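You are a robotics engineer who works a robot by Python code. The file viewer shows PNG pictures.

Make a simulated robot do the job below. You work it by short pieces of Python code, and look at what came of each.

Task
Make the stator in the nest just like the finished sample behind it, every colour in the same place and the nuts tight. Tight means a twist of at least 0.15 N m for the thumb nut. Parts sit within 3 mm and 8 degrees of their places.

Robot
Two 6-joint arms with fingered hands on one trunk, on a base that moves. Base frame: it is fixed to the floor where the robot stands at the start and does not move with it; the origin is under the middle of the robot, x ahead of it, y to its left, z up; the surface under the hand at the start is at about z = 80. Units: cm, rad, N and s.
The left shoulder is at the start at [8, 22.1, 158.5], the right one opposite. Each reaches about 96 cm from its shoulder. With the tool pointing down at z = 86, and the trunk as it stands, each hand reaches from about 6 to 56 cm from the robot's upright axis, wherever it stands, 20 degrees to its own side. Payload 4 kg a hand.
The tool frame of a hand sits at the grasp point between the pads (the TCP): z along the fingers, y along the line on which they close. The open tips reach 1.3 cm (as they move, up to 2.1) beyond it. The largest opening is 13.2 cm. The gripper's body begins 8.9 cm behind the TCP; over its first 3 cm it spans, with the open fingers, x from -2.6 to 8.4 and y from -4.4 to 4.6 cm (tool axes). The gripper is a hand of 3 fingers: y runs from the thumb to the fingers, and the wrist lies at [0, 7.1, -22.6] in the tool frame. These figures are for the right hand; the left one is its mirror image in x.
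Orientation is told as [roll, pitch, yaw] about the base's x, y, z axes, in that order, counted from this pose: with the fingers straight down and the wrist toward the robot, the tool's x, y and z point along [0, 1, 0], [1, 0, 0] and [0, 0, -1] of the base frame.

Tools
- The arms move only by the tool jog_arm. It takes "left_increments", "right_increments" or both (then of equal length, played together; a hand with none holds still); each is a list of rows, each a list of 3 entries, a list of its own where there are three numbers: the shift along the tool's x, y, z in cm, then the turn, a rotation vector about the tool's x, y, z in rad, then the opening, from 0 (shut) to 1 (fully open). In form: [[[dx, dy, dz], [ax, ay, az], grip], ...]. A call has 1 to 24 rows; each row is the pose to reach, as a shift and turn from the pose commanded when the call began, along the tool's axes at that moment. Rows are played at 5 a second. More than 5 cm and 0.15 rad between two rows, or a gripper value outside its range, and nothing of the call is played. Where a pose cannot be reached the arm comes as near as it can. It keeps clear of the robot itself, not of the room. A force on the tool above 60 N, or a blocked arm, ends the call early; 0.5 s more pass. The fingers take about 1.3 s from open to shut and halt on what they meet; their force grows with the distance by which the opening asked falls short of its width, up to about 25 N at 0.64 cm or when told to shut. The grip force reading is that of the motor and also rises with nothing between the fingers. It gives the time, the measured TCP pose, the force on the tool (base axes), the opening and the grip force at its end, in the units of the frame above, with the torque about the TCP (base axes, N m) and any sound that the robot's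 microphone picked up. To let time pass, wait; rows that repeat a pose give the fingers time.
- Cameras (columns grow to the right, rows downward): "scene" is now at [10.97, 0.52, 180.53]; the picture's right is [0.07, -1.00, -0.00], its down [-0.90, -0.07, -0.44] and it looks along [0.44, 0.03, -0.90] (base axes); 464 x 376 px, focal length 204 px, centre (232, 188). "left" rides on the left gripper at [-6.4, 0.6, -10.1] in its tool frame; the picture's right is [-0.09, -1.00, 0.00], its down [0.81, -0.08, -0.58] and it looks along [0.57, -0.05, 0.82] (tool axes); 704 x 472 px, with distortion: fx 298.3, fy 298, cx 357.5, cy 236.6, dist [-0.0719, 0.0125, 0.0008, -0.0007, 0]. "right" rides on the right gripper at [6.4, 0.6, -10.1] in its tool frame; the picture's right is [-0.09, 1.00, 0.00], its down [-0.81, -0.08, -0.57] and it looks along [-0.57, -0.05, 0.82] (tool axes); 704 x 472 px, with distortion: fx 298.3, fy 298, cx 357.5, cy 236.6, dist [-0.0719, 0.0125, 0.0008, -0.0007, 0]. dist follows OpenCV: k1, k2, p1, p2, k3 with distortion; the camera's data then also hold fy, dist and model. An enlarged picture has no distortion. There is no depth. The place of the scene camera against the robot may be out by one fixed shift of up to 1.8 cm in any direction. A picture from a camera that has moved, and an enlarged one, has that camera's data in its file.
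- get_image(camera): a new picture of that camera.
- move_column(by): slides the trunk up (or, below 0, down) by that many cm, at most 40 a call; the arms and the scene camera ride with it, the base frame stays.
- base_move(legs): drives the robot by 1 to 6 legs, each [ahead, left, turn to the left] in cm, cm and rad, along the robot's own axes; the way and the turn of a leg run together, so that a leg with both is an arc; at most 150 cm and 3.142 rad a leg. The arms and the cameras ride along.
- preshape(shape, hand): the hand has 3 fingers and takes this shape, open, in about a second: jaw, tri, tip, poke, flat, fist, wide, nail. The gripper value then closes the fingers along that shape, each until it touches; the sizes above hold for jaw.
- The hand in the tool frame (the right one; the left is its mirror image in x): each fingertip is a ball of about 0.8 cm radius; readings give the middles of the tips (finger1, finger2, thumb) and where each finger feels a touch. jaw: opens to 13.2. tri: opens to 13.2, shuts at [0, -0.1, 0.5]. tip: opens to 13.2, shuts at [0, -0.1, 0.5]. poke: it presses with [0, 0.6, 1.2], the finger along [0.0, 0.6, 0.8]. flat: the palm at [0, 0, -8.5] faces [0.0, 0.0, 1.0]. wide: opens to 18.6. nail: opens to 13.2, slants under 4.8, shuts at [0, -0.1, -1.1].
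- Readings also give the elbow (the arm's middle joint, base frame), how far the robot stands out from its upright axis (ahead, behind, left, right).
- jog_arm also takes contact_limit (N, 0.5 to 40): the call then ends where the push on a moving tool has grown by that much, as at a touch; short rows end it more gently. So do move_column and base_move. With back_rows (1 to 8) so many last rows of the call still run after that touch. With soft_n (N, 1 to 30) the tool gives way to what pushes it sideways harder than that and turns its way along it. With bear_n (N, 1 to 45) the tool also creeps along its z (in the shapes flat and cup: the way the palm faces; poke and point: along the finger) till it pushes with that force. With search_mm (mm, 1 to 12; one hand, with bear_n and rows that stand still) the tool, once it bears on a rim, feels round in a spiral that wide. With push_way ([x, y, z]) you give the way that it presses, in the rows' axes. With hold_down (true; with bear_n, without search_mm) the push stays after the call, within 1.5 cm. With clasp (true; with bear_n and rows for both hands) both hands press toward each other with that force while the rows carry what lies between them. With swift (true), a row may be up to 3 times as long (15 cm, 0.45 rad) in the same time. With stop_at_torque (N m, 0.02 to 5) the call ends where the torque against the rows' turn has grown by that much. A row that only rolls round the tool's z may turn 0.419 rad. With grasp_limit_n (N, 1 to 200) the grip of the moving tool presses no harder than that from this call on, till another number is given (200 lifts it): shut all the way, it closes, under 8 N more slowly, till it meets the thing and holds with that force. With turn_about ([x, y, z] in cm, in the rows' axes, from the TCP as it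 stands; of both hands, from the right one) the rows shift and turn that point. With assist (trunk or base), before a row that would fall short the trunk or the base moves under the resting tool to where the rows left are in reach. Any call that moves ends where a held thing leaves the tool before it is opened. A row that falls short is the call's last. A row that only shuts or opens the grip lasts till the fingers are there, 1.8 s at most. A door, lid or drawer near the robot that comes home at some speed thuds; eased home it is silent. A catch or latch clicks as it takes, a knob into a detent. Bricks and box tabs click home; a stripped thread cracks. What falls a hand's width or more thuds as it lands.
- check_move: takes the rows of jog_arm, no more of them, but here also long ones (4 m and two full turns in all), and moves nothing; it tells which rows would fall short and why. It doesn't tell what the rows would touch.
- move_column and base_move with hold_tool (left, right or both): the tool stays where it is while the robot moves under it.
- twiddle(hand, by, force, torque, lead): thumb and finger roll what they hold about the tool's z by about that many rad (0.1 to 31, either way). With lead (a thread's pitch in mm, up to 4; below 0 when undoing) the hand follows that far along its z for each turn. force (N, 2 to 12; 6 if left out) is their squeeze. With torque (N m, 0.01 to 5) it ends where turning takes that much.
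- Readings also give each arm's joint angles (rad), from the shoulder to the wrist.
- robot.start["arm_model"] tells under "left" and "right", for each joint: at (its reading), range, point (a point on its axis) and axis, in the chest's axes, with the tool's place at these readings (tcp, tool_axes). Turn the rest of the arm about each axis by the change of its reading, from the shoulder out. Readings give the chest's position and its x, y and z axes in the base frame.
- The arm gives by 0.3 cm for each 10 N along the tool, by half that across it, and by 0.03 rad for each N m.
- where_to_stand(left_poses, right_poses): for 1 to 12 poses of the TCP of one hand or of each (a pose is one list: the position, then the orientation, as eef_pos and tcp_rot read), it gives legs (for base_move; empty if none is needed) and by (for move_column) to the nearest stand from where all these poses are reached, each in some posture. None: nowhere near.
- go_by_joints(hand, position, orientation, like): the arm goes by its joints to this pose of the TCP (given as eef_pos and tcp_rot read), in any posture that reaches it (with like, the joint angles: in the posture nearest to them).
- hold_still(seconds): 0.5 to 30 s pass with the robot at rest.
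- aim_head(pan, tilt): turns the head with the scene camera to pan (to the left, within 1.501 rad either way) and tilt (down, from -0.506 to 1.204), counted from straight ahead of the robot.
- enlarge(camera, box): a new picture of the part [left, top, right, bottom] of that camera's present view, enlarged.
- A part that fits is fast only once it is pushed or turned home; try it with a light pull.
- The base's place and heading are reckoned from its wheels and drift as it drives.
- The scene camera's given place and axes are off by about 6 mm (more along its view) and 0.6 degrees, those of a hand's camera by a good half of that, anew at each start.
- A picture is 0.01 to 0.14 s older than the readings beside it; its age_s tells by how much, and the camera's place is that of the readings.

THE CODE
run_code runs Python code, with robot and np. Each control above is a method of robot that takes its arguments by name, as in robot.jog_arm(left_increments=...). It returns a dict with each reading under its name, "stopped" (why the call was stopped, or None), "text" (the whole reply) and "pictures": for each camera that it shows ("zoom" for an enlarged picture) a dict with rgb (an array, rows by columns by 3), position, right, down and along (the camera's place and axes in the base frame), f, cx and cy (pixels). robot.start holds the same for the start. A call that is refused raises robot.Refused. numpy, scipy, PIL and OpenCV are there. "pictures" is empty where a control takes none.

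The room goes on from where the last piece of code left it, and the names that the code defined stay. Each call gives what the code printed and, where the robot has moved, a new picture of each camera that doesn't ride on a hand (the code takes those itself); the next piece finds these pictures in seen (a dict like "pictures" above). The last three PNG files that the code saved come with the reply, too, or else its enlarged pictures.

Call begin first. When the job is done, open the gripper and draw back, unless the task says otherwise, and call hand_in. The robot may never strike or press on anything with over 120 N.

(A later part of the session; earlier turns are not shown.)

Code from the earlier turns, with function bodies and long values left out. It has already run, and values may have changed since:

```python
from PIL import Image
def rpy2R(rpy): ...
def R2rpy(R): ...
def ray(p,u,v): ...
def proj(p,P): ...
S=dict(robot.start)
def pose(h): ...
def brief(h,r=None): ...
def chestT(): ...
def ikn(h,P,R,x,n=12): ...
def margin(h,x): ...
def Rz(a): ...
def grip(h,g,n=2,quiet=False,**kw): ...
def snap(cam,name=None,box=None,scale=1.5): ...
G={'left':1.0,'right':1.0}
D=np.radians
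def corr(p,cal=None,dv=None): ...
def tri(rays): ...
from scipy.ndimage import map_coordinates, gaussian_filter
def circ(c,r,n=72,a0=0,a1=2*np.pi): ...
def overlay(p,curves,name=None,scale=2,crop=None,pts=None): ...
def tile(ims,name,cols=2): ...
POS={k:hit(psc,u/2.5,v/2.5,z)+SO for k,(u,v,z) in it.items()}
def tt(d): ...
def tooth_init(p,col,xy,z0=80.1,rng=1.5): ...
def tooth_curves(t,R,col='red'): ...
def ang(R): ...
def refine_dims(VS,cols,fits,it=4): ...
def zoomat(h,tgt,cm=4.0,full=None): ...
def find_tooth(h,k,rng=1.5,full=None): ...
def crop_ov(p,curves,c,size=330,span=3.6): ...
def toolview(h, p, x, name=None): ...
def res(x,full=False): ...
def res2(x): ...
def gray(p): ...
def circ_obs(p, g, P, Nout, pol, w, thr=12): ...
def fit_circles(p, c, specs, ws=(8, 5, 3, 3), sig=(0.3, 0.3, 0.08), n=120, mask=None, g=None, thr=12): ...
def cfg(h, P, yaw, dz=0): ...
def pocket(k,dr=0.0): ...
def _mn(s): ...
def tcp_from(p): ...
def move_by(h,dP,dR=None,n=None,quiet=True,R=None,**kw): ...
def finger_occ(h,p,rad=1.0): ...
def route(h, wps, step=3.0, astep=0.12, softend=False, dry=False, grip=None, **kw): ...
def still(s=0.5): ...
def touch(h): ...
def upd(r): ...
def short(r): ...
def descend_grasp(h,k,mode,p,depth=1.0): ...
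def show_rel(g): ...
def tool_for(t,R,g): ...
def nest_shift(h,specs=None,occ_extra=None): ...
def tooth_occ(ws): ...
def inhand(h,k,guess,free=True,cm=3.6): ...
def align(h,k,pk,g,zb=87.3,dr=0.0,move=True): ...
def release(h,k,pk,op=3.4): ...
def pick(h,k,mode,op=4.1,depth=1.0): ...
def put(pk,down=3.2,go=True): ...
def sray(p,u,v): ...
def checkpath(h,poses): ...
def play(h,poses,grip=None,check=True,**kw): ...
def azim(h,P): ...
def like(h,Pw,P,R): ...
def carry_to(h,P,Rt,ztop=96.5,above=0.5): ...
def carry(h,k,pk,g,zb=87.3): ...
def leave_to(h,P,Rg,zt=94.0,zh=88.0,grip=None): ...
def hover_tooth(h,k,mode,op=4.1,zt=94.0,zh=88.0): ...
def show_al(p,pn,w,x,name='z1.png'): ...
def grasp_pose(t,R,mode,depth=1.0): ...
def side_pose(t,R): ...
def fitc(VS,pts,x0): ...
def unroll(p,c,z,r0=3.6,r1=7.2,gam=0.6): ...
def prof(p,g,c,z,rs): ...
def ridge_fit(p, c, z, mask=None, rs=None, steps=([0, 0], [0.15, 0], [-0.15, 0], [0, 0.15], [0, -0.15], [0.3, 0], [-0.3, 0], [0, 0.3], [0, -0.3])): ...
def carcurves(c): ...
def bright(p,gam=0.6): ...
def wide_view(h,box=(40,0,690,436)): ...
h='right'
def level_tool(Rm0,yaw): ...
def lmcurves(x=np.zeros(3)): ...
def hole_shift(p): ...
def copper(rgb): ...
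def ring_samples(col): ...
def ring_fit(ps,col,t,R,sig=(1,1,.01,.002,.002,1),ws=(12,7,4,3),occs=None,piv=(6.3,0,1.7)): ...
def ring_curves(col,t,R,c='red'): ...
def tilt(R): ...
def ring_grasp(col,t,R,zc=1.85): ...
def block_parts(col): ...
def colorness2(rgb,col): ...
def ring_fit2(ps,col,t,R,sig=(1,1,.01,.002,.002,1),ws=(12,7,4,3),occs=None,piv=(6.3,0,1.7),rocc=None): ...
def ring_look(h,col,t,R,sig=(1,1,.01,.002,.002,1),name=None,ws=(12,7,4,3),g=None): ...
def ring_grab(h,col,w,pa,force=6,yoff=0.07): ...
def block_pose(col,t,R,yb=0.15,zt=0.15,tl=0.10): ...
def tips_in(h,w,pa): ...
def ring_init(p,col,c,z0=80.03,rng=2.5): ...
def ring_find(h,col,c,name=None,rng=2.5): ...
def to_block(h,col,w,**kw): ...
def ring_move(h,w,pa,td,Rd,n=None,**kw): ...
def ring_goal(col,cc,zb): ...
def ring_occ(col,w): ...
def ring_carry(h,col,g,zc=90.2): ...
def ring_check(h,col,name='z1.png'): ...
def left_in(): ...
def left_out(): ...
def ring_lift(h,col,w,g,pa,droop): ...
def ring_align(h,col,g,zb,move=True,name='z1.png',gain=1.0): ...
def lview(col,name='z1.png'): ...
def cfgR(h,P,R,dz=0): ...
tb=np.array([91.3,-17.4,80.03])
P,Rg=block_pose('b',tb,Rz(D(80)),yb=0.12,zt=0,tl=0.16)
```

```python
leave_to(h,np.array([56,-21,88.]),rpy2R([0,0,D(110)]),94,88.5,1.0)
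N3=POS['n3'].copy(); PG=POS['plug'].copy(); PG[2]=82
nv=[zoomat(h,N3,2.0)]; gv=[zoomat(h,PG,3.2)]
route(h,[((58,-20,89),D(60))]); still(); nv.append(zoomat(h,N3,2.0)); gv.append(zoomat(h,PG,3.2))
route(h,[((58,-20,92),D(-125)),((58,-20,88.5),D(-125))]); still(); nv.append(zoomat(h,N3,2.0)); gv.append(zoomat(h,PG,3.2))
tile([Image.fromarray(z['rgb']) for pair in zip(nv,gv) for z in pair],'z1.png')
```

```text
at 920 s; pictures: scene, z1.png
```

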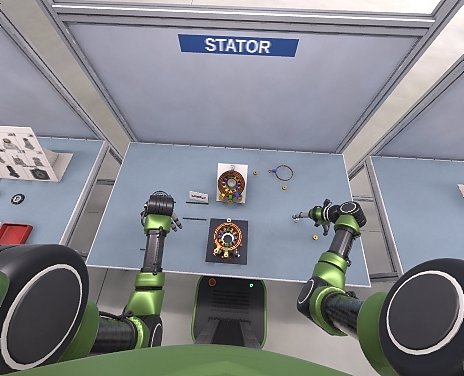

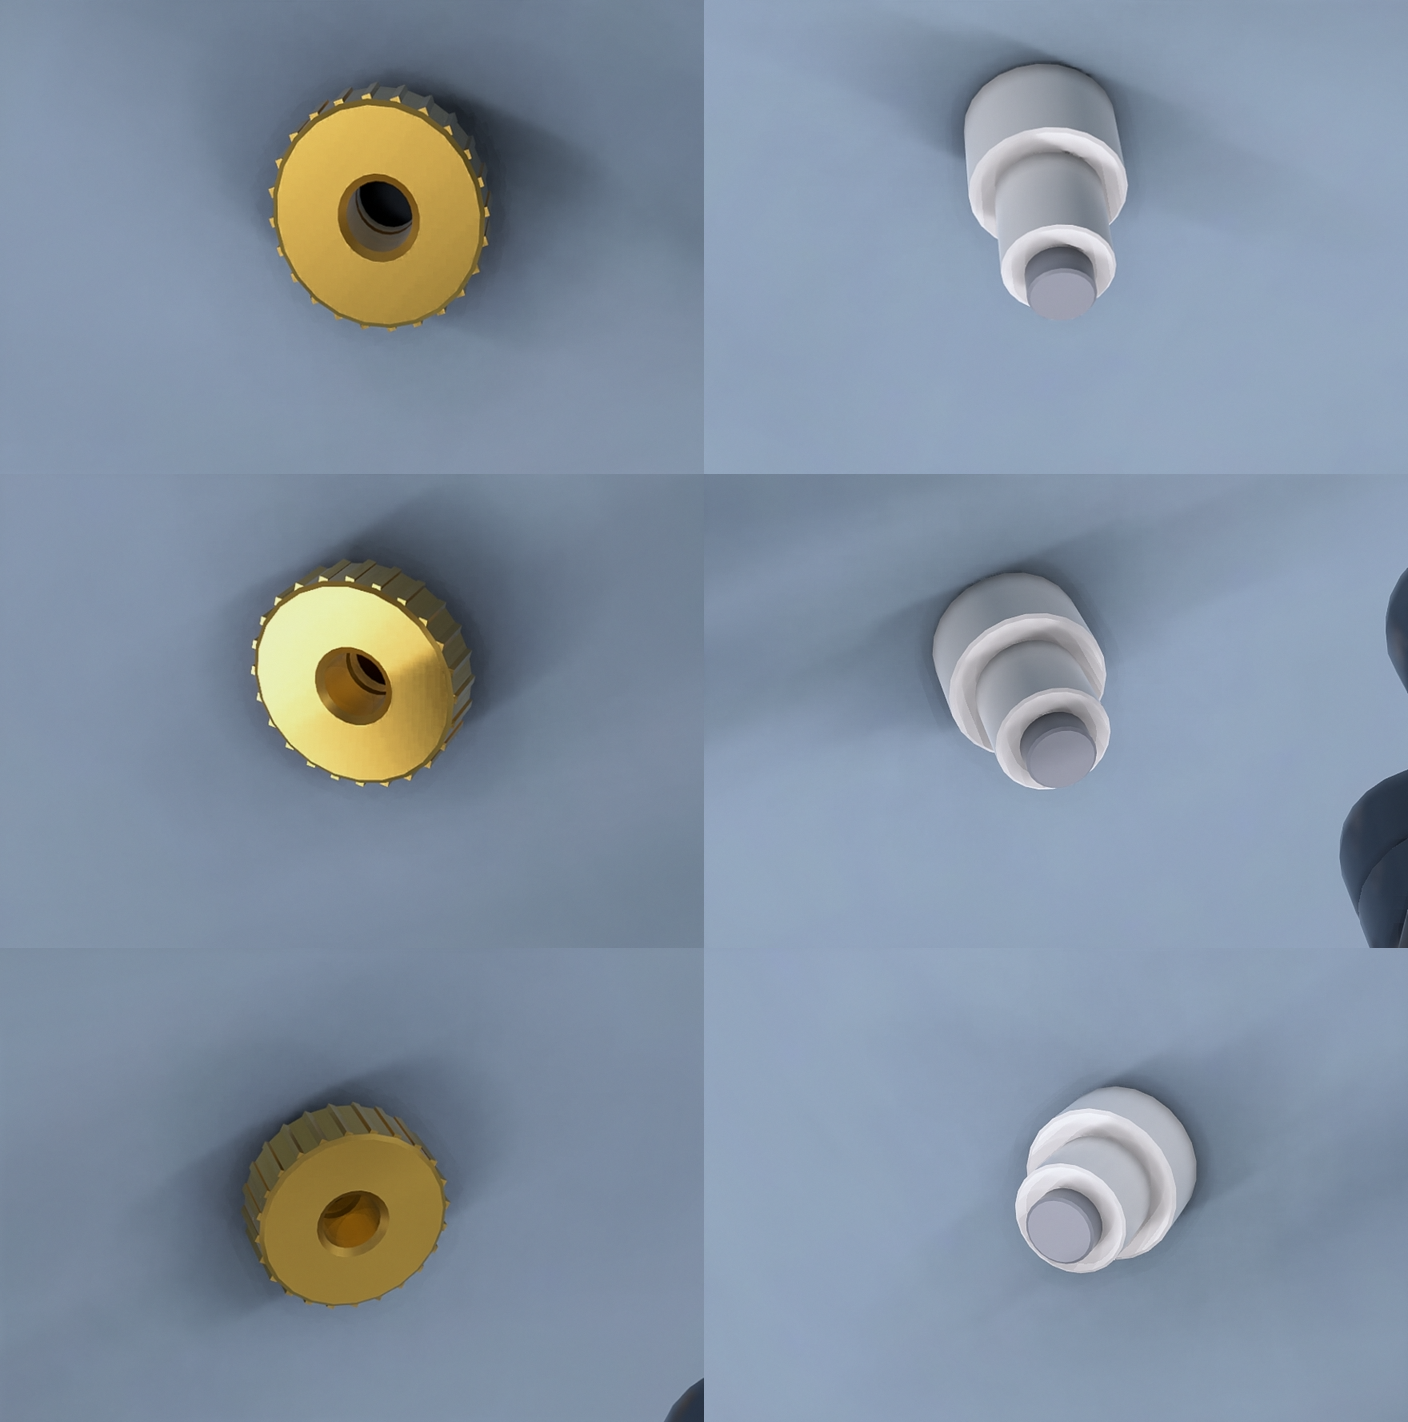

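```python
print('nut',fitc(nv,{0:[(274,215),(486,215),(378,99),(383,328)],1:[(255,196),(455,231),(335,106),(372,309)],2:[(260,280),(447,259),(358,185),(340,357)]},[53.5,-23.8,81.5,1.1]))
print('hole',fitc(nv,{0:[(338,217),(420,217),(378,174),(379,262)],1:[(315,207),(393,216),(351,173),(357,251)],2:[(317,279),(389,272),(355,243),(351,309)]},[53.5,-23.8,81.5,.4]))
print('cap',tri([ray(gv[0],358,293),ray(gv[1],358,285),ray(gv[2],355,284)]))
sh=lambda L:[(u-704,v) for u,v in L]
print('head',fitc(gv,{0:sh([(1001,270),(1115,268),(1058,224)]),1:sh([(994,264),(1110,256),(1052,214),(1045,315)]),2:sh([(1016,264),(1127,274),(1068,215),(1080,325)])},[63.2,-16.6,84,.8]))
print('cup',fitc(gv,{0:sh([(969,195),(1128,190),(1048,127)]),1:sh([(950,201),(1106,206),(1030,140)]),2:sh([(1027,217),(1177,242),(1090,160)])},[63.2,-16.6,82,1.2]))
route(h,[(pose(h)[0]*[1,1,0]+[0,0,94],None),((70,-14,96),D(115))],grip=0.3)
route('left',[((78,46,97),D(-160))])
r=upd(robot.move_column(by=-25,hold_tool='both')); brief('right',r); brief('left'); print(S['chest position'],S['left_elbow'],S['right_elbow'])
```

```text
nut (array([ 53.198, -23.593,  81.12 ,   1.068]), np.float64(0.04463066659595992))
hole (array([ 53.195, -23.584,  81.185,   0.414]), np.float64(0.040660842639856205))
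cap [ 62.948 -16.736  83.466]
head (array([ 62.945, -16.756,  82.959,   0.758]), np.float64(0.03969267337320668))
cup (array([ 62.934, -16.756,  81.379,   1.114]), np.float64(0.04225508332703494))
r t=934 pos [ 70.2  -13.68  95.88] rpy [0.004 0.001 2.006] F [-0.6 -0.3 -1. ] M [0.   0.02 0.  ] w 3.94 gf 0.1 q [-0.05  0.22  0.    2.11 -0.6  -1.85 -2.46]
l t=934 pos [77.97 46.03 97.19] rpy [-0.004  0.    -2.796] F [ 0.4 -0.8 -0.2] M [-0.03 -0.02  0.02] w 13.18 gf 0.2 q [ 0.25  0.14  0.    2.27 -0.19 -1.73 -2.95]
[24.69, 21.48, 133.47] [45.45, 42.25, 96.97] [40.09, -3.31, 97.73]
at 934 s; pictures: scene
```

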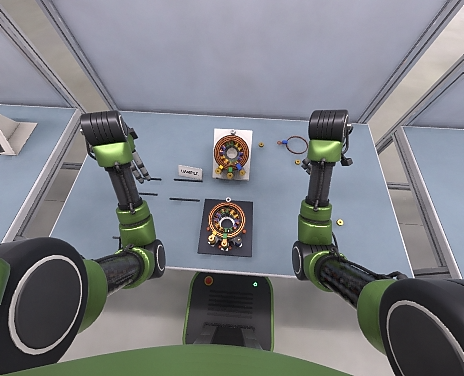

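```python
H27='''
NH=1.22; NR=1.10
def brass(rgb):
    im=gaussian_filter(np.asarray(rgb,float),(0.8,0.8,0)); return np.clip((((im[...,0]+im[...,1])/2-im[...,2])/(im.sum(2)+40)+0.03)/0.16,0,1)
def nut_fit(p,c,occ=None,rng=1.0,sil=True):
    # c: top centre, z taken as known; silhouette of the top rim on the far side, then the bore's chamfer
    bm=brass(p['rgb']); c=np.array(c,float); a=np.radians(np.arange(0,360,6)); N=np.c_[np.cos(a),np.sin(a),0*a]
    v=c[:2]-p['position'][:2]; v/=np.linalg.norm(v); far=N[:,:2]@v>-0.05
    if rng>0:
        g=np.arange(-rng,rng+.01,0.05); XY=np.array([(i,j,0) for i in g for j in g])+c
        L=np.vstack([N*0.95,N[far]*1.3]); W=np.r_[np.ones(len(N))/len(N),-np.ones(far.sum())/far.sum()]
        q=(XY[:,None]+L[None]).reshape(-1,3); uv=proj(p,q); sc=map_coordinates(bm,[uv[:,1],uv[:,0]],order=0,mode='constant').reshape(len(XY),-1)@W
        c=XY[gaussian_filter(sc.reshape(len(g),-1),1).argmax()]
    k=p['f']/np.linalg.norm(c-p['position']); inf={}
    def mask(P): return np.ones(len(P),bool) if occ is None else ~occ(P,p['position'])
    if sil:
        x,inf['sil']=fit_circles(p,c,[(NR,c[2],1)],ws=(int(.2*k),int(.1*k),4),sig=(.3,.3,.0005),g=bm*100,n=90,mask=lambda P:mask(P)&((P[:,:2]-c[:2])@v>0.15)); c=c+x
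    x,inf['bore']=fit_circles(p,c,[(0.41,c[2],0)],ws=(int(.07*k)+1,4,3),sig=(.1,.1,.0005),n=60,thr=5,mask=mask); inf['d']=np.round(x[:2],2)
    return c+x,inf
def nutcurves(c,col='red'): return [(circ(c,NR),col),(circ(c,0.41),col)]
'''
open('helpers.py','a').write(H27); exec(H27)
for p in nv: print(nut_fit(p,[53.2,-23.6,81.22]))
r=upd(robot.preshape(shape='nail',hand=h)); G[h]=1.0
N2=np.array([81.7,-14.9,81.22])
route(h,[((N2[0],N2[1],86),D(125))],grip=3.4/13.2); still(); print(S[h+'_fingertips'])
p=zoomat(h,N2,2.5); N2,inf=nut_fit(p,N2,finger_occ(h,p)); print(N2,inf)
overlay(p,nutcurves(N2),'z1.png',1);
```

```text
(array([ 53.187, -23.578,  81.22 ]), {'sil': {'n': 40, 'med': 1.47, 'inl': 15}, 'bore': {'n': 60, 'med': 0.12, 'inl': 60}, 'd': array([ 0.06, -0.02])})
(array([ 53.235, -23.525,  81.22 ]), {'sil': {'n': 41, 'med': 0.93, 'inl': 22}, 'bore': {'n': 60, 'med': 0.11, 'inl': 60}, 'd': array([ 0.  , -0.07])})
(array([ 53.17 , -23.647,  81.22 ]), {'sil': {'n': 41, 'med': 1.07, 'inl': 20}, 'bore': {'n': 56, 'med': 0.1, 'inl': 56}, 'd': array([-0.08,  0.01])})
[[1.25, 2.66, -1.0], [-1.26, 2.66, -1.06], [0.03, -2.55, -1.16]]
[ 81.412 -14.926  81.22 ] {'sil': {'n': 41, 'med': 1.05, 'inl': 20}, 'bore': {'n': 55, 'med': 0.16, 'inl': 55}, 'd': array([0.06, 0.03])}
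at 937 s; pictures: scene, z1.png
```

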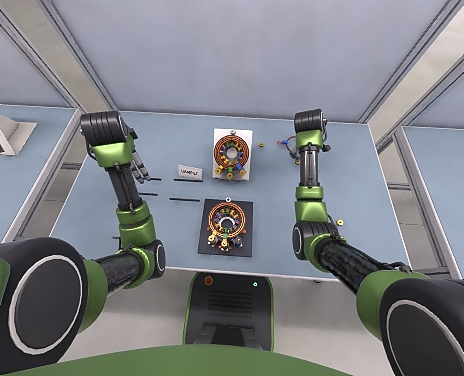

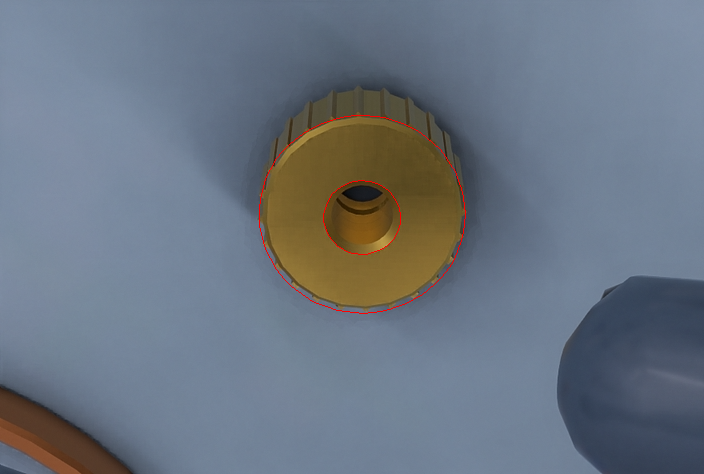

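```python
H28='''
def nut_grab(h,c,p,force=6):
    Pm,Rm=tcp_from(p); Rg=rpy2R([0,0,R2rpy(Rm)[2]]); d=c-Rg@[0,0.22,0]-Pm
    move_by(h,[d[0],d[1],82.0-Pm[2]],Rg@Rm.T); still()
    p=zoomat(h,c,2.2); c,inf=nut_fit(p,c,finger_occ(h,p),0.4); Pm,Rm=tcp_from(p); d=c-Rg@[0,0.22,0]-Pm
    move_by(h,[d[0]*.8,d[1]*.8,-1.2])
    r=move_by(h,[0,0,-1.2],n=12,contact_limit=3,quiet=False); still(); print(touch(h),S[h+'_mean force'],S[h+'_fingertips'])
    move_by(h,[0,0,0.08],n=1)
    grip(h,0.0,n=3,grasp_limit_n=force); still(); print(S[h+'_mean force'])
    p=zoomat(h,c,2.2); c,inf=nut_fit(p,c,None,0.4,sil=False); Pm,Rm=tcp_from(p); gn=Rm.T@(c-Pm); print(' nut in tool',gn,inf)
    move_by(h,[0,0,1.5],n=4); still(1.0); print(S[h+'_mean force'],touch(h))
    return gn
def nut_inhand(h,gn,name=None):
    Pm,Rm=tcp_from(corr(snap(h))); p=zoomat(h,Pm+Rm@gn,2.4); Pm,Rm=tcp_from(p); c0=Pm+Rm@gn
    c,inf=nut_fit(p,c0,None,0,sil=False); print(' nut shift',np.round(Rm.T@(c-c0),2),inf)
    if name: overlay(p,nutcurves(c),name,1)
    return c,p
'''
open('helpers.py','a').write(H28); exec(H28)
gn=nut_grab(h,N2,p); c,p=nut_inhand(h,gn,'z1.png')
```

```text
r t=943 pos [ 81.37 -15.18  79.93] rpy [ 0.002 -0.003  2.18 ] F [-0.3  0.1  1.5] M [-0.04 -0.05  0.02] w 3.35 gf 0.1 q [-0.04  0.32  0.    1.46 -0.5  -1.29 -2.32] STOP: stopped in row 12 (right hand): the force on the tool changed by as much as was asked; the commanded pose now lies on the row's line, as far along as the tool got
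[None, None, [-0.15, -2.48, -0.16]] [-0.34, -0.32, 0.57] [[1.24, 2.46, -1.01], [-1.2, 2.54, -0.95], [0.03, -2.55, -1.16]]
r t=945 pos [ 81.35 -15.17  79.97] rpy [ 0.002 -0.003  2.18 ] F [0.5 1.  0.1] M [ 0.05  0.04 -0.01] w 1.35 gf 6.1 q [-0.04  0.32  0.    1.46 -0.5  -1.3  -2.32]
   tips [[1.21, 1.5, -1.08], [-1.19, 1.39, -1.02], [-0.01, -1.54, -1.18]] {'right_touch': [[0.68, 1.03, -1.15], [-0.77, 0.88, -1.1], [-0.03, -0.83, -1.2]]}
[-0.31, -0.13, 0.16]
 nut in tool [-0.043  0.219 -1.313] {'bore': {'n': 58, 'med': 0.26, 'inl': 58}, 'd': array([0.07, 0.04])}
[-0.11, 0.05, -0.28] [[0.76, 1.06, -1.08], [-0.8, 0.81, -1.11], [-0.01, -0.8, -1.27]]
 nut shift [-0. -0. -0.] {'bore': {'n': 59, 'med': 0.24, 'inl': 59}, 'd': array([0., 0.])}
at 948 s; pictures: scene, z1.png
```

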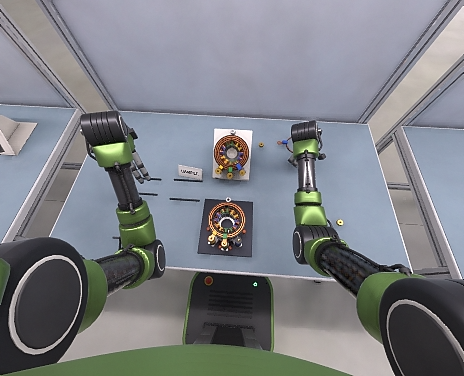

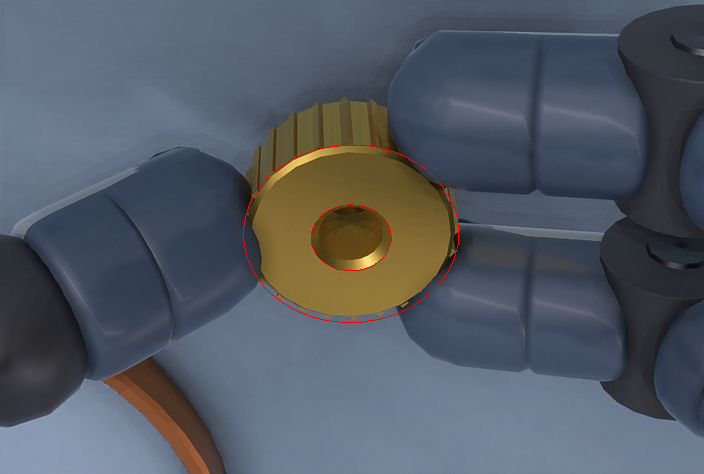

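```python
def nut_setdown(h,gn,xy,yaw,via=()):
    Rt=rpy2R([0,0,yaw]); P=np.r_[xy,81.22+1.5]-Rt@gn
    route(h,list(via)+[(P,Rt)],step=1.5); still(); c,p=nut_inhand(h,gn)
    r=move_by(h,[0,0,81.22-c[2]-0.03],n=10,contact_limit=2.5); grip(h,3.4/13.2,n=3,quiet=True); move_by(h,[0,0,4]); still()
    c[2]=81.22; p=zoomat(h,c,2.5); c,inf=nut_fit(p,c,finger_occ(h,p)); print(c,inf); return c,p
NUT={}
NUT['n2'],p=nut_setdown(h,gn,(66,-7),D(125)); im1=overlay(p,nutcurves(NUT['n2']),None,1)
N1=np.array([92.8,-1.0,81.22])
route(h,[((72,-10,87),D(140)),((90,-6,86),D(155)),((N1[0],N1[1]-0.5,85),D(160))]); still(); brief(h)
p=zoomat(h,N1,2.8); N1,inf=nut_fit(p,N1,finger_occ(h,p),1.3); print(N1,inf)
tile([im1,overlay(p,nutcurves(N1),None,1)],'z1.png'); snap(h,'r.png');
```

```text
nut shift [ 0.01 -0.04 -0.  ] {'bore': {'n': 58, 'med': 0.15, 'inl': 58}, 'd': array([ 0.02, -0.04])}
[66.34  -7.149 81.22 ] {'sil': {'n': 41, 'med': 1.14, 'inl': 19}, 'bore': {'n': 59, 'med': 0.15, 'inl': 59}, 'd': array([0.06, 0.03])}
r t=961 pos [92.89 -1.35 85.03] rpy [0.001 0.002 2.793] F [ 0.2 -1.1  0.3] M [ 0.   -0.03 -0.02] w 3.42 gf 0.1 q [-0.24  0.58  0.    1.2  -0.28 -1.13 -2.71]
[92.489 -0.982 81.22 ] {'sil': {'n': 42, 'med': 1.26, 'inl': 18}, 'bore': {'n': 58, 'med': 0.12, 'inl': 58}, 'd': array([0.03, 0.06])}
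at 961 s; pictures: scene, z1.png, r.png
```

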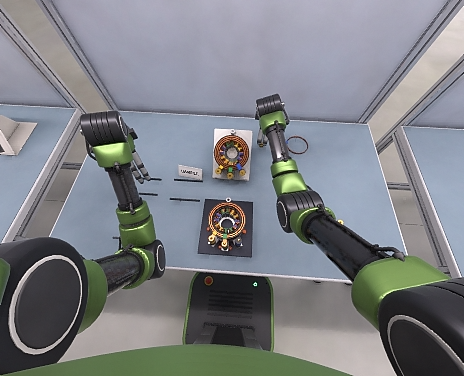

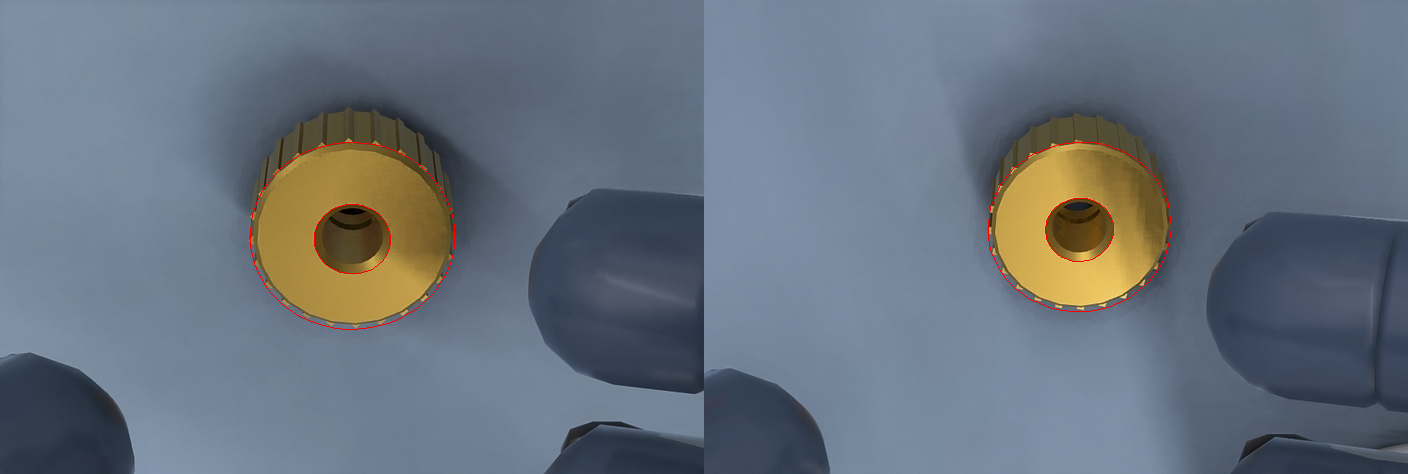

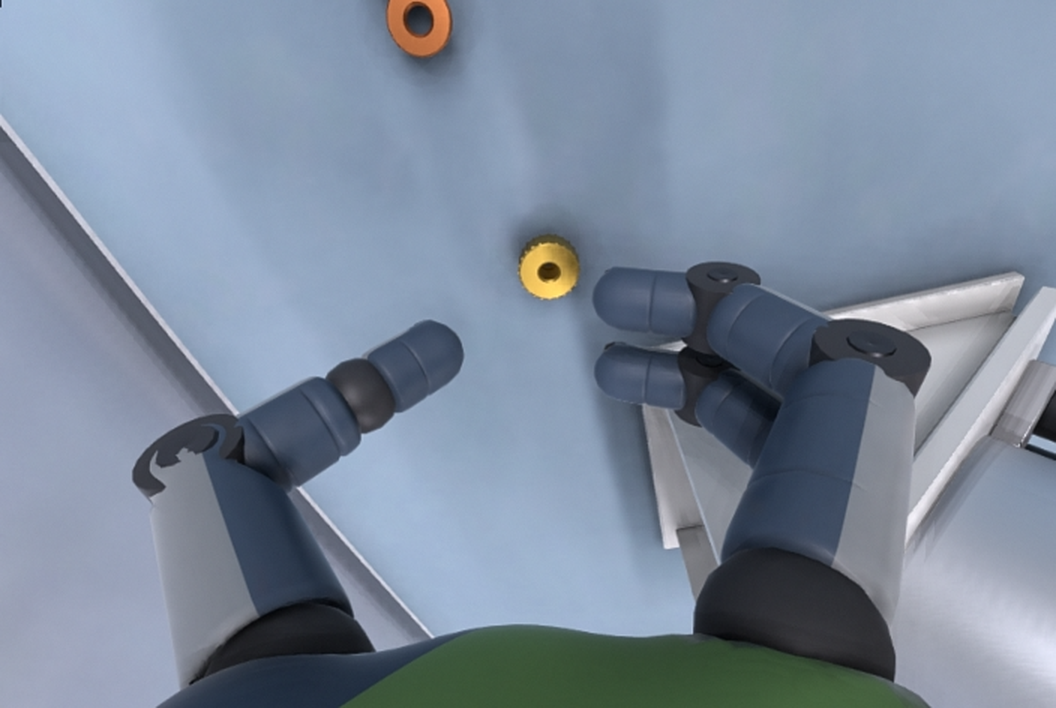

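```python
H29='''
def nut_grab(h,c,p,force=6):
    Pm,Rm=tcp_from(p); Rg=rpy2R([0,0,R2rpy(Rm)[2]]); d=c-Rg@[0,0.22,0]-Pm
    r=move_by(h,[d[0],d[1],82.0-Pm[2]],Rg@Rm.T,contact_limit=3); still()
    if r['stopped']: raise RuntimeError('touched something')
    p=zoomat(h,c,2.2); c,inf=nut_fit(p,c,finger_occ(h,p),0.4); Pm,Rm=tcp_from(p); d=c-Rg@[0,0.22,0]-Pm
    r=move_by(h,[d[0]*.8,d[1]*.8,-1.2],contact_limit=3)
    if r['stopped']: raise RuntimeError('touched something')
    r=move_by(h,[0,0,-1.3],n=12,contact_limit=3,quiet=False); still(); print(touch(h),S[h+'_mean force'])
    if pose(h)[0][2]>80.25: raise RuntimeError('stopped high')
    grip(h,0.0,n=3,grasp_limit_n=force); still(); print(S[h+'_mean force'])
    p=zoomat(h,c,2.2); c,inf=nut_fit(p,c,None,0.4,sil=False); Pm,Rm=tcp_from(p); gn=Rm.T@(c-Pm); print(' nut in tool',gn,inf)
    move_by(h,[0,0,1.5],n=4); still(1.0); print(S[h+'_mean force'],touch(h))
    return gn
'''
open('helpers.py','a').write(H29); exec(H29)
gn=nut_grab(h,N1,p); c,p=nut_inhand(h,gn,'z1.png')
if abs(c[2]-82.7)<0.4 and touch(h) and all(x is not None for x in touch(h)):
    NUT['n1'],p=nut_setdown(h,gn,(74,-9),D(125),via=[((91,-4,82.5),D(158)),((86,-6,82.5),D(145))])
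```

```text
r t=967 pos [92.57 -1.02 79.93] rpy [0.001 0.004 2.792] F [ 0.6 -1.   1.2] M [-0.02 -0.07 -0.03] w 3.39 gf 0.1 q [-0.25  0.57  0.    1.07 -0.31 -1.   -2.66] STOP: stopped in row 12 (right hand): the force on the tool changed by as much as was asked; the commanded pose now lies on the row's line, as far along as the tool got
[None, None, [0.01, -2.6, -0.08]] [0.13, 0.31, 2.48]
r t=969 pos [92.39 -1.12 79.85] rpy [ 0.005 -0.005  2.79 ] F [ 0.2 -0.5  0.3] M [-0.01  0.01 -0.05] w 1.36 gf 4.4 q [-0.25  0.57  0.    1.07 -0.3  -1.01 -2.66]
   tips [[1.18, 1.55, -1.1], [-1.24, 1.53, -1.12], [0.0, -1.62, -1.21]] {'right_touch': [[0.71, 0.99, -1.13], [-0.77, 0.94, -1.11], [-0.04, -0.99, -0.97]]}
[-0.02, -0.29, 1.1]
 nut in tool [-0.082  0.219 -1.27 ] {'bore': {'n': 59, 'med': 0.37, 'inl': 59}, 'd': array([0.06, 0.07])}
[0.01, 0.06, -0.42] [[0.65, 0.98, -1.1], [-0.69, 0.92, -1.1], [-0.09, -0.85, -1.25]]
 nut shift [-0.01  0.01  0.  ] {'bore': {'n': 60, 'med': 0.41, 'inl': 58}, 'd': array([-0.01,  0.01])}
 nut shift [ 0.02 -0.07 -0.  ] {'bore': {'n': 58, 'med': 0.41, 'inl': 41}, 'd': array([ 0.02, -0.07])}
[73.955 -9.156 81.22 ] {'sil': {'n': 42, 'med': 0.91, 'inl': 22}, 'bore': {'n': 58, 'med': 0.21, 'inl': 58}, 'd': array([0.06, 0.03])}
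at 982 s; pictures: scene, z1.png
```

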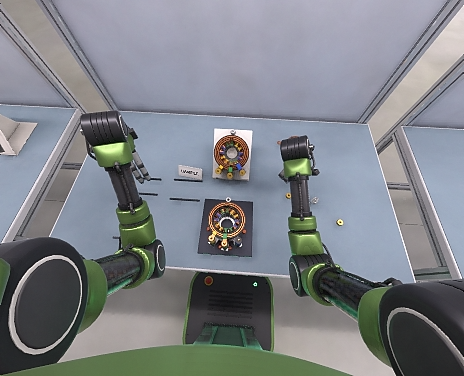

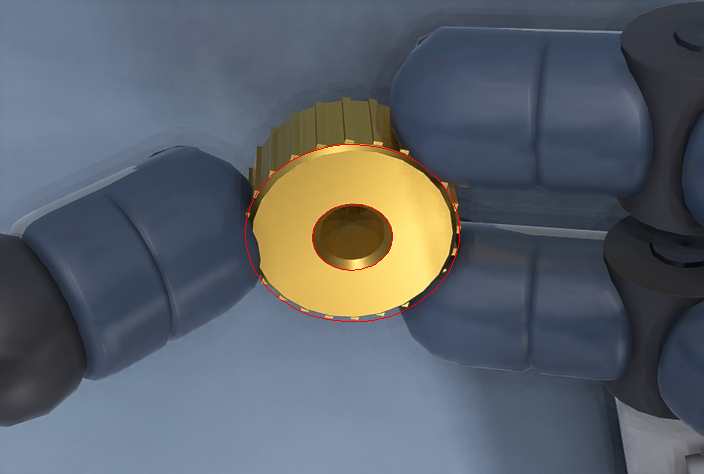

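```python
col='b'
move_by(h,[0,0,3]); r=upd(robot.preshape(shape='jaw',hand=h)); G[h]=1.0; grip(h,2.2/13.2,quiet=True)
route(h,[((85,-12,88),D(100)),((92,-12,87),D(82))]); still(); brief(h)
w,g,pa,pb=ring_find(h,col,np.array([91,-17.4,80.03]),name='z2.png')
P,Rg=block_pose(col,*w,yb=0.25,zt=0.0,tl=0.13); route(h,[(P+[0,0,1.8],Rg)]); still()
w,g,pa,pb=to_block(h,col,w,yb=0.25,zt=0.0,tl=0.13)
```

```text
r t=989 pos [ 91.99 -11.94  87.06] rpy [ 0.    -0.003  1.431] F [ 0.1 -0.6  0. ] M [ 0.04  0.   -0.02] w 2.21 gf 0.1 q [-0.14  0.83  0.    0.81 -0.7  -1.68 -1.55]
 init [ 90.8  -17.3   80.03] 78.0 (0.76, 0.98)
 ring [ 90.87 -17.24  80.06] 77.8 tilt [0.    0.003] block in tool [0.02 0.74 5.07] {'n': [197, 28, 66], 'med': [0.43, 0.34, 1.1]}
 init [ 90.87 -17.24  80.03] 78.5 (0.74, 0.98)
 ring [ 90.9  -17.23  80.06] 77.8 tilt [0.001 0.003] block in tool [-0.01  0.57  1.91] {'n': [194, 0, 72], 'med': [0.4, None, 0.95]}
 init [ 90.8  -17.33  80.03] 79.0 (0.76, 0.98)
 ring [ 90.79 -17.31  80.05] 77.7 tilt [0.001 0.001] block in tool [0.05 0.7  1.28] {'n': [202, 0, 62], 'med': [0.35, None, 0.85]}
r t=995 pos [ 92.03 -11.93  82.02] rpy [-0.001 -0.132  1.355] F [-0.2  1.   0.9] M [ 0.02 -0.03 -0.01] w 2.14 gf 0.1 q [-0.09  0.87  0.    0.62 -0.56 -1.56 -1.42]
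[[0.74, 1.7, 0.79], [-0.74, 1.7, 0.9], None] [0.59, 1.08, 1.41]
 ring [ 90.76 -17.2   80.42] 76.9 tilt [0.033 0.071] block in tool [-0.    0.98  0.13] {'n': [225, 0, 54], 'med': [0.42, None, 0.69]}
[[7.2, 1.16, 1.85], [7.29, -1.17, 1.87], [3.51, -0.01, 1.18]]
at 996 s; pictures: scene, z2.png, z1.png
```

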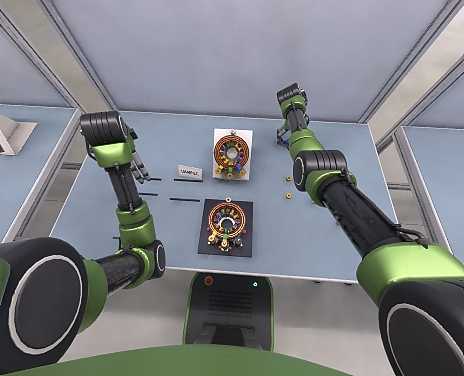

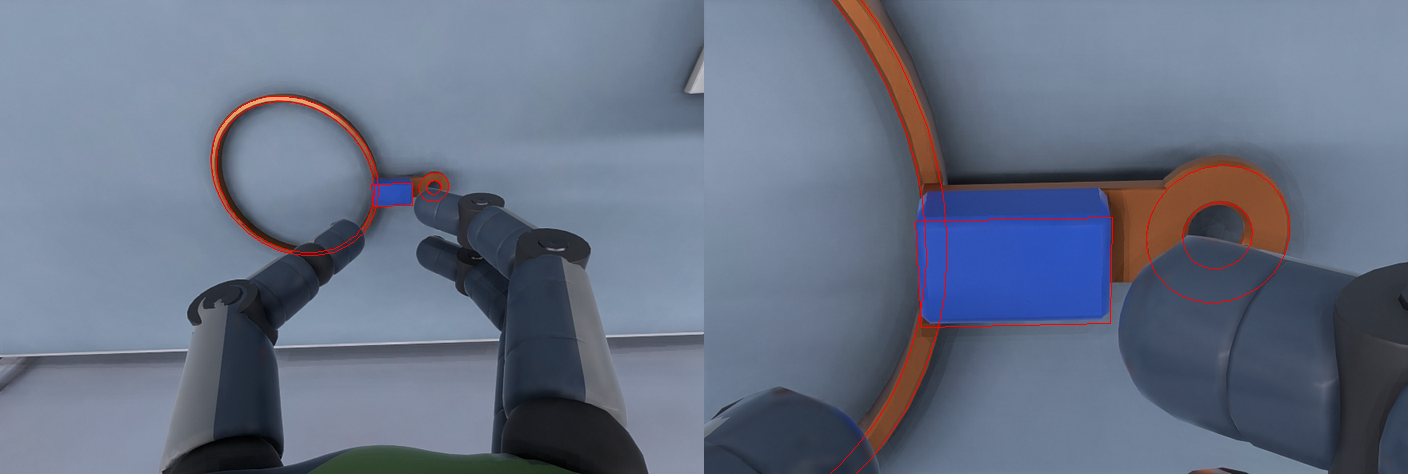

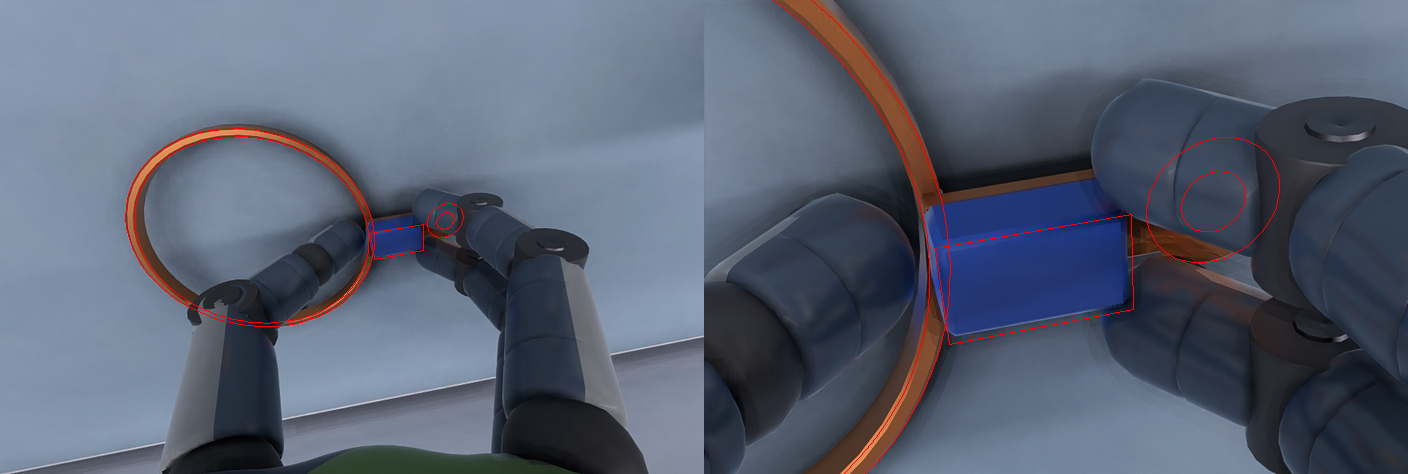

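```python
grip(h,1.6/13.2,n=4,grasp_limit_n=8); still(); print(S[h+'_mean force'])
w,g,pa,pb=ring_look(h,col,*w,sig=(.2,.2,.1,.1,.1,.1),ws=(20,12,7,4,3)); print(tips_in(h,w,pa))
w,g,pa,pb=ring_lift(h,col,w,g,pa,0.1); GB=g
```

```text
r t=997 pos [ 91.98 -11.9   81.95] rpy [ 0.    -0.132  1.355] F [0.2 0.  0.8] M [0.03 0.01 0.  ] w 1.95 gf 7.7 q [-0.09  0.87  0.    0.62 -0.56 -1.56 -1.42]
   tips [[1.14, 1.59, 0.42], [-1.17, 1.61, 0.49], [0.02, -1.68, 0.3]] {'right_touch': [[0.61, 1.25, 0.4], [-0.84, 1.26, 0.34], [0.06, -0.97, 0.42]]}
[-0.18, 0.08, 0.82]
 ring [ 90.75 -17.3   80.17] 76.8 tilt [0.027 0.027] block in tool [-0.03  0.85  0.04] {'n': [215, 0, 39], 'med': [0.44, None, 1.05]}
[[7.11, 1.17, 1.78], [7.17, -1.14, 1.78], [3.88, -0.0, 1.42]]
[0.05, 0.07, -0.52] [[0.63, 1.28, 0.37], [-0.72, 1.33, 0.43], [-0.01, -1.01, 0.29]] [[1.14, 1.59, 0.42], [-1.17, 1.61, 0.49], [0.02, -1.68, 0.3]] 7.9
 ring [ 90.87 -17.51  82.  ] 77.0 tilt [-0.001  0.093] block in tool [-0.03  0.83  0.08] {'n': [217, 0, 38], 'med': [0.31, None, 0.77]}
[[7.12, 1.17, 1.82], [7.18, -1.14, 1.8], [3.88, 0.0, 1.48]]
 ring [ 90.86 -17.33  81.18] 77.2 tilt [-0.002 -0.041] block in tool [-0.03  0.75  0.1 ] {'n': [217, 0, 29], 'med': [0.37, None, 0.56]}
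[[7.19, 1.17, 1.82], [7.24, -1.14, 1.79], [3.95, 0.06, 1.53]] [[0.58, 1.31, 0.52], [-0.66, 1.26, 0.48], [0.02, -1.02, 0.46]] [0.12, -0.12, -0.92]
r t=1006 pos [ 91.77 -12.13  83.38] rpy [-0.02  -0.145  1.362] F [ 0.2  0.8 -0.7] M [ 0.03 -0.03 -0.01] w 1.82 gf 8.0 q [-0.09  0.82  0.    0.75 -0.55 -1.61 -1.47]
at 1006 s; pictures: scene, z1.png
```

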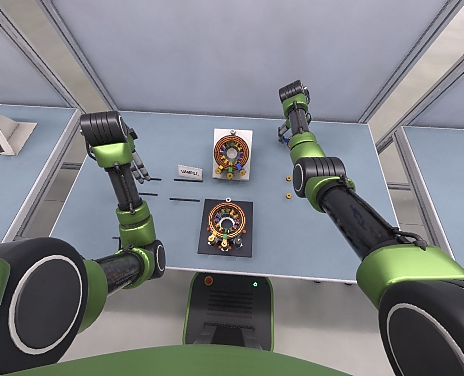

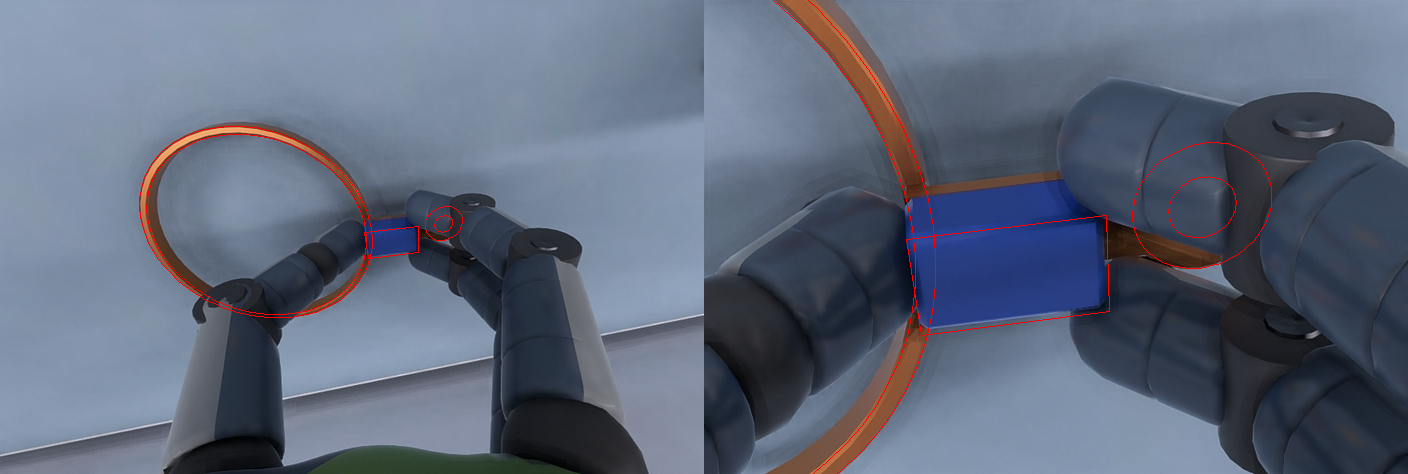

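```python
import datetime
src=open('helpers.py').read()
print(len(src)); print(src[:15000])
```

```text
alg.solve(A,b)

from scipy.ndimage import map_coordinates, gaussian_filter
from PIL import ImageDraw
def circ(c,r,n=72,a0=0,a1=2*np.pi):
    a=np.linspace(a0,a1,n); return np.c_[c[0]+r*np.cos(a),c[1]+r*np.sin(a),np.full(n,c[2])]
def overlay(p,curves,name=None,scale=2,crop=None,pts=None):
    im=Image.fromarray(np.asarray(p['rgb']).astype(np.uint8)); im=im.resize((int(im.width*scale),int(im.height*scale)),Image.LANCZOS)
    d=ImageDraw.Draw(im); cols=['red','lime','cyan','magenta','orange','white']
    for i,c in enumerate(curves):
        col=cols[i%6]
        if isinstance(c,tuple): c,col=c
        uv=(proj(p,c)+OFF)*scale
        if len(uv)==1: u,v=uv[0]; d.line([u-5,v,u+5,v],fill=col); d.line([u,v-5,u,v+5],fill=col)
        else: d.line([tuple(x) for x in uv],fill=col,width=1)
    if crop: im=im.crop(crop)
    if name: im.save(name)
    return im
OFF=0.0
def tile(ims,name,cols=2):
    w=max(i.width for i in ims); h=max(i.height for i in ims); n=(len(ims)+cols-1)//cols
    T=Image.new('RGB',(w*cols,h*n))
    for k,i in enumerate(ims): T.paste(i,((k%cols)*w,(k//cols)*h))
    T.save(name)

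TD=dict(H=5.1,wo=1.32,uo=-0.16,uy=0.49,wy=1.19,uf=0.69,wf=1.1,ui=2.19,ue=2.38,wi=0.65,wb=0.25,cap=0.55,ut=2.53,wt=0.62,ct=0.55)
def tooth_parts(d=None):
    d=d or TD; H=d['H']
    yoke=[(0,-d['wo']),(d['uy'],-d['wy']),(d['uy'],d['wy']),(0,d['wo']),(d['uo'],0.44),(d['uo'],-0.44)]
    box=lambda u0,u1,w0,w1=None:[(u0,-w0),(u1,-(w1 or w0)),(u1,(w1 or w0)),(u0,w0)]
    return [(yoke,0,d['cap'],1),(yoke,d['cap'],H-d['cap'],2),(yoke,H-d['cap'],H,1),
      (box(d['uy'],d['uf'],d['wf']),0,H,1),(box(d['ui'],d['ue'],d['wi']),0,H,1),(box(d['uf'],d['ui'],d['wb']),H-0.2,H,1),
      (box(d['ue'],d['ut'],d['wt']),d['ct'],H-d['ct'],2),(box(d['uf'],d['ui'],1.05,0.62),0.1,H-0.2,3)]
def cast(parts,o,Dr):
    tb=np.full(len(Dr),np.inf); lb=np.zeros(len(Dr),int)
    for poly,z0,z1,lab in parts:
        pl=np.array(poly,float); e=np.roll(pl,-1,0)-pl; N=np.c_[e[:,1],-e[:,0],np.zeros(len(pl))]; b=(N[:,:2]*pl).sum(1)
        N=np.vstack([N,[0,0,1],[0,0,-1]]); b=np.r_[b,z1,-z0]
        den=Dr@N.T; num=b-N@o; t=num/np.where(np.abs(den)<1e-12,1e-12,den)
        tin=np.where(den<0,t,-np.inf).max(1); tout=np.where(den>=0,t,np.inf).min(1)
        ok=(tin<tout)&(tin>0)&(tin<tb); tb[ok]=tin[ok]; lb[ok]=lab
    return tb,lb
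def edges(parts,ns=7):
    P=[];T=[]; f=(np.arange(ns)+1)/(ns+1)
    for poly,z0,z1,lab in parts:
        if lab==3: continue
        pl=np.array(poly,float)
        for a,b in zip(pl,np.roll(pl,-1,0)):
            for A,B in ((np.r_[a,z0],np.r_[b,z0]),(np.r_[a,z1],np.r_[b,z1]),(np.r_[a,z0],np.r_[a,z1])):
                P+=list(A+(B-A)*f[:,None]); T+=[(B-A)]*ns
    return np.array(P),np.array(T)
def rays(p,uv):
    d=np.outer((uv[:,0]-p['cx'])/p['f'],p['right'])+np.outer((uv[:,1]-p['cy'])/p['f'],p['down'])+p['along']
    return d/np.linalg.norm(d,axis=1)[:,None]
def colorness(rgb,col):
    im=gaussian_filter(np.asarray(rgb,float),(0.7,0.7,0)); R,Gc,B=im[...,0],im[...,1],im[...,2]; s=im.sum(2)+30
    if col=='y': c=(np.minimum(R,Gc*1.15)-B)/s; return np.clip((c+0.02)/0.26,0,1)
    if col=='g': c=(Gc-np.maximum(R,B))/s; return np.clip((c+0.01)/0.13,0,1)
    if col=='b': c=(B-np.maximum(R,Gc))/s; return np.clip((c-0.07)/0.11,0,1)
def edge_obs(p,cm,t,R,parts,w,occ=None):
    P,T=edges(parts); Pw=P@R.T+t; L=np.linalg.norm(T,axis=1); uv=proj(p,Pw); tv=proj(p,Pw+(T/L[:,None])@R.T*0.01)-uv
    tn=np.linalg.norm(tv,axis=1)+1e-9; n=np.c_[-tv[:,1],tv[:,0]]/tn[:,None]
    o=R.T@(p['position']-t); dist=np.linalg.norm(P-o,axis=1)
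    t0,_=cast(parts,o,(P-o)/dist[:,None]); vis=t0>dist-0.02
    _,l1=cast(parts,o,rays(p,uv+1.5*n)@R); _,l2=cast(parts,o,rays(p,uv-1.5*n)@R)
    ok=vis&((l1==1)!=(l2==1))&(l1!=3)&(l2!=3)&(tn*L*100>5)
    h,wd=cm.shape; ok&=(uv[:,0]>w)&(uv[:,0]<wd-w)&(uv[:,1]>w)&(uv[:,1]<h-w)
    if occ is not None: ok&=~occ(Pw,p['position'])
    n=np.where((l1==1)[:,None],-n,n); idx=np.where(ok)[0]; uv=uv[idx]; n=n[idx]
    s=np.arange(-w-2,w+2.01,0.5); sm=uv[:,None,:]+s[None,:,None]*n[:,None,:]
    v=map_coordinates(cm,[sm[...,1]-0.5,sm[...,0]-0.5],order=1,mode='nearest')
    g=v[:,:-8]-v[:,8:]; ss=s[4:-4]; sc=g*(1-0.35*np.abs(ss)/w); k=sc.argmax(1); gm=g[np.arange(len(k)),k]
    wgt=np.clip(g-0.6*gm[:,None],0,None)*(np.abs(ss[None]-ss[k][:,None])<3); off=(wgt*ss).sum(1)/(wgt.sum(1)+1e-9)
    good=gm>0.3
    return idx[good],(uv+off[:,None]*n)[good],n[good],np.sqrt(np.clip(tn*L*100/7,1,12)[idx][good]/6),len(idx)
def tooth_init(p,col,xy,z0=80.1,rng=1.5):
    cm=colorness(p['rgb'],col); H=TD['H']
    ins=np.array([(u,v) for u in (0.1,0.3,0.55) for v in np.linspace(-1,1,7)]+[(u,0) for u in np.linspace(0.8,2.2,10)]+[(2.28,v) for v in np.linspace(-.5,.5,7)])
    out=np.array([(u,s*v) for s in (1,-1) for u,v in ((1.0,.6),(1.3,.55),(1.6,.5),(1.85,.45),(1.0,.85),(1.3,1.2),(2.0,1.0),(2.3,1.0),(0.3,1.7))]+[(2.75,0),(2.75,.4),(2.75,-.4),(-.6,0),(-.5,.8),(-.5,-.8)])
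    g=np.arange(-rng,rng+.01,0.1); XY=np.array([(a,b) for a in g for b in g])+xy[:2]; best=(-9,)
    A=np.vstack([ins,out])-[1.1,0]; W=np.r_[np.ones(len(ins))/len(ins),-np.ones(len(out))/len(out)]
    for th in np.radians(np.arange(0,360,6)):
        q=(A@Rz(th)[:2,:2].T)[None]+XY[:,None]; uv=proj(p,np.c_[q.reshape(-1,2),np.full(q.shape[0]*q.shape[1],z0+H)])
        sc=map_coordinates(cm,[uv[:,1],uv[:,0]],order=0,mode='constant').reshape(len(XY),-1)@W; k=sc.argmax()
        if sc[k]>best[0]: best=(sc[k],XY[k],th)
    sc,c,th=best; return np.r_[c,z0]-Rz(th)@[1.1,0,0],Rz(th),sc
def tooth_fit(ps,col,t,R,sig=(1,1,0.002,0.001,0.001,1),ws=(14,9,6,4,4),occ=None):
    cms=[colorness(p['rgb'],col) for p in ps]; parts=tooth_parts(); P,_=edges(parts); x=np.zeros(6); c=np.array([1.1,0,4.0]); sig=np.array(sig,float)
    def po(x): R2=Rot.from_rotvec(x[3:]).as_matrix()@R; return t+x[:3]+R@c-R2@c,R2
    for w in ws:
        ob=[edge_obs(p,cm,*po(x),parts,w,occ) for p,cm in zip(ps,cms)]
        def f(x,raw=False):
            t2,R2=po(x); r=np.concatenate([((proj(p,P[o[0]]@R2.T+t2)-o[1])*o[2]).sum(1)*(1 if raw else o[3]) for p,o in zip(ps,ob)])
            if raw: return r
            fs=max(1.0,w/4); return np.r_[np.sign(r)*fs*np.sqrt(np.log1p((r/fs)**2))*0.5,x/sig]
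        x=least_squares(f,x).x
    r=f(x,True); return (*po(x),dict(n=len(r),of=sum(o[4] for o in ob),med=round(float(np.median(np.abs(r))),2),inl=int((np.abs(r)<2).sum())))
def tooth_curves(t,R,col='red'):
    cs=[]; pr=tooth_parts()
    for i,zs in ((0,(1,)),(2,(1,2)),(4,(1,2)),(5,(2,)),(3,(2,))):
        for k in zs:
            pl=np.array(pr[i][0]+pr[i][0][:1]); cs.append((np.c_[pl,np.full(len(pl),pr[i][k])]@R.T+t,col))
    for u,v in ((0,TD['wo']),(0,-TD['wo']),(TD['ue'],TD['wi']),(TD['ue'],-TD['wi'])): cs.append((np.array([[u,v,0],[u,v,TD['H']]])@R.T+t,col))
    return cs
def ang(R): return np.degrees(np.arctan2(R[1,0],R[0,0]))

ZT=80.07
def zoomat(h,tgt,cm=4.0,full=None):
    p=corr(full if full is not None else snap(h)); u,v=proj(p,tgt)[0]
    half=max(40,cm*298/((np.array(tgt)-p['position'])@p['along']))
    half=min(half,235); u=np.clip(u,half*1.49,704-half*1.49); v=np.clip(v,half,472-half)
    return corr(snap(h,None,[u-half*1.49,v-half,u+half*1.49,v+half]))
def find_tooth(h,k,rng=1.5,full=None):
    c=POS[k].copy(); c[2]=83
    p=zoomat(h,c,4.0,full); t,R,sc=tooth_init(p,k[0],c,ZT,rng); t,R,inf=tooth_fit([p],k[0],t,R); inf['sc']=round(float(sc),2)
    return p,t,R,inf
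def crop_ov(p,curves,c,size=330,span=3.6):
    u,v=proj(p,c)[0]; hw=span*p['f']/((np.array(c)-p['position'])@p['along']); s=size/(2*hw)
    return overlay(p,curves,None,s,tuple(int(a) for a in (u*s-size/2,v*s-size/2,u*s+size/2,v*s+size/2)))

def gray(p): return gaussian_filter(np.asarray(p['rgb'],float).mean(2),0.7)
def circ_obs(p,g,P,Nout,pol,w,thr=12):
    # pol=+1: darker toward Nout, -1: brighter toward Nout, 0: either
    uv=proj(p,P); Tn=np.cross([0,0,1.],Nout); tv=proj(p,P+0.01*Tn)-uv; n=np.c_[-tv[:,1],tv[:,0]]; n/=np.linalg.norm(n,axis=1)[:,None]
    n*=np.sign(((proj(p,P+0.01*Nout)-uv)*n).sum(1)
at 1006 s; pictures: none, as the robot has not moved
```

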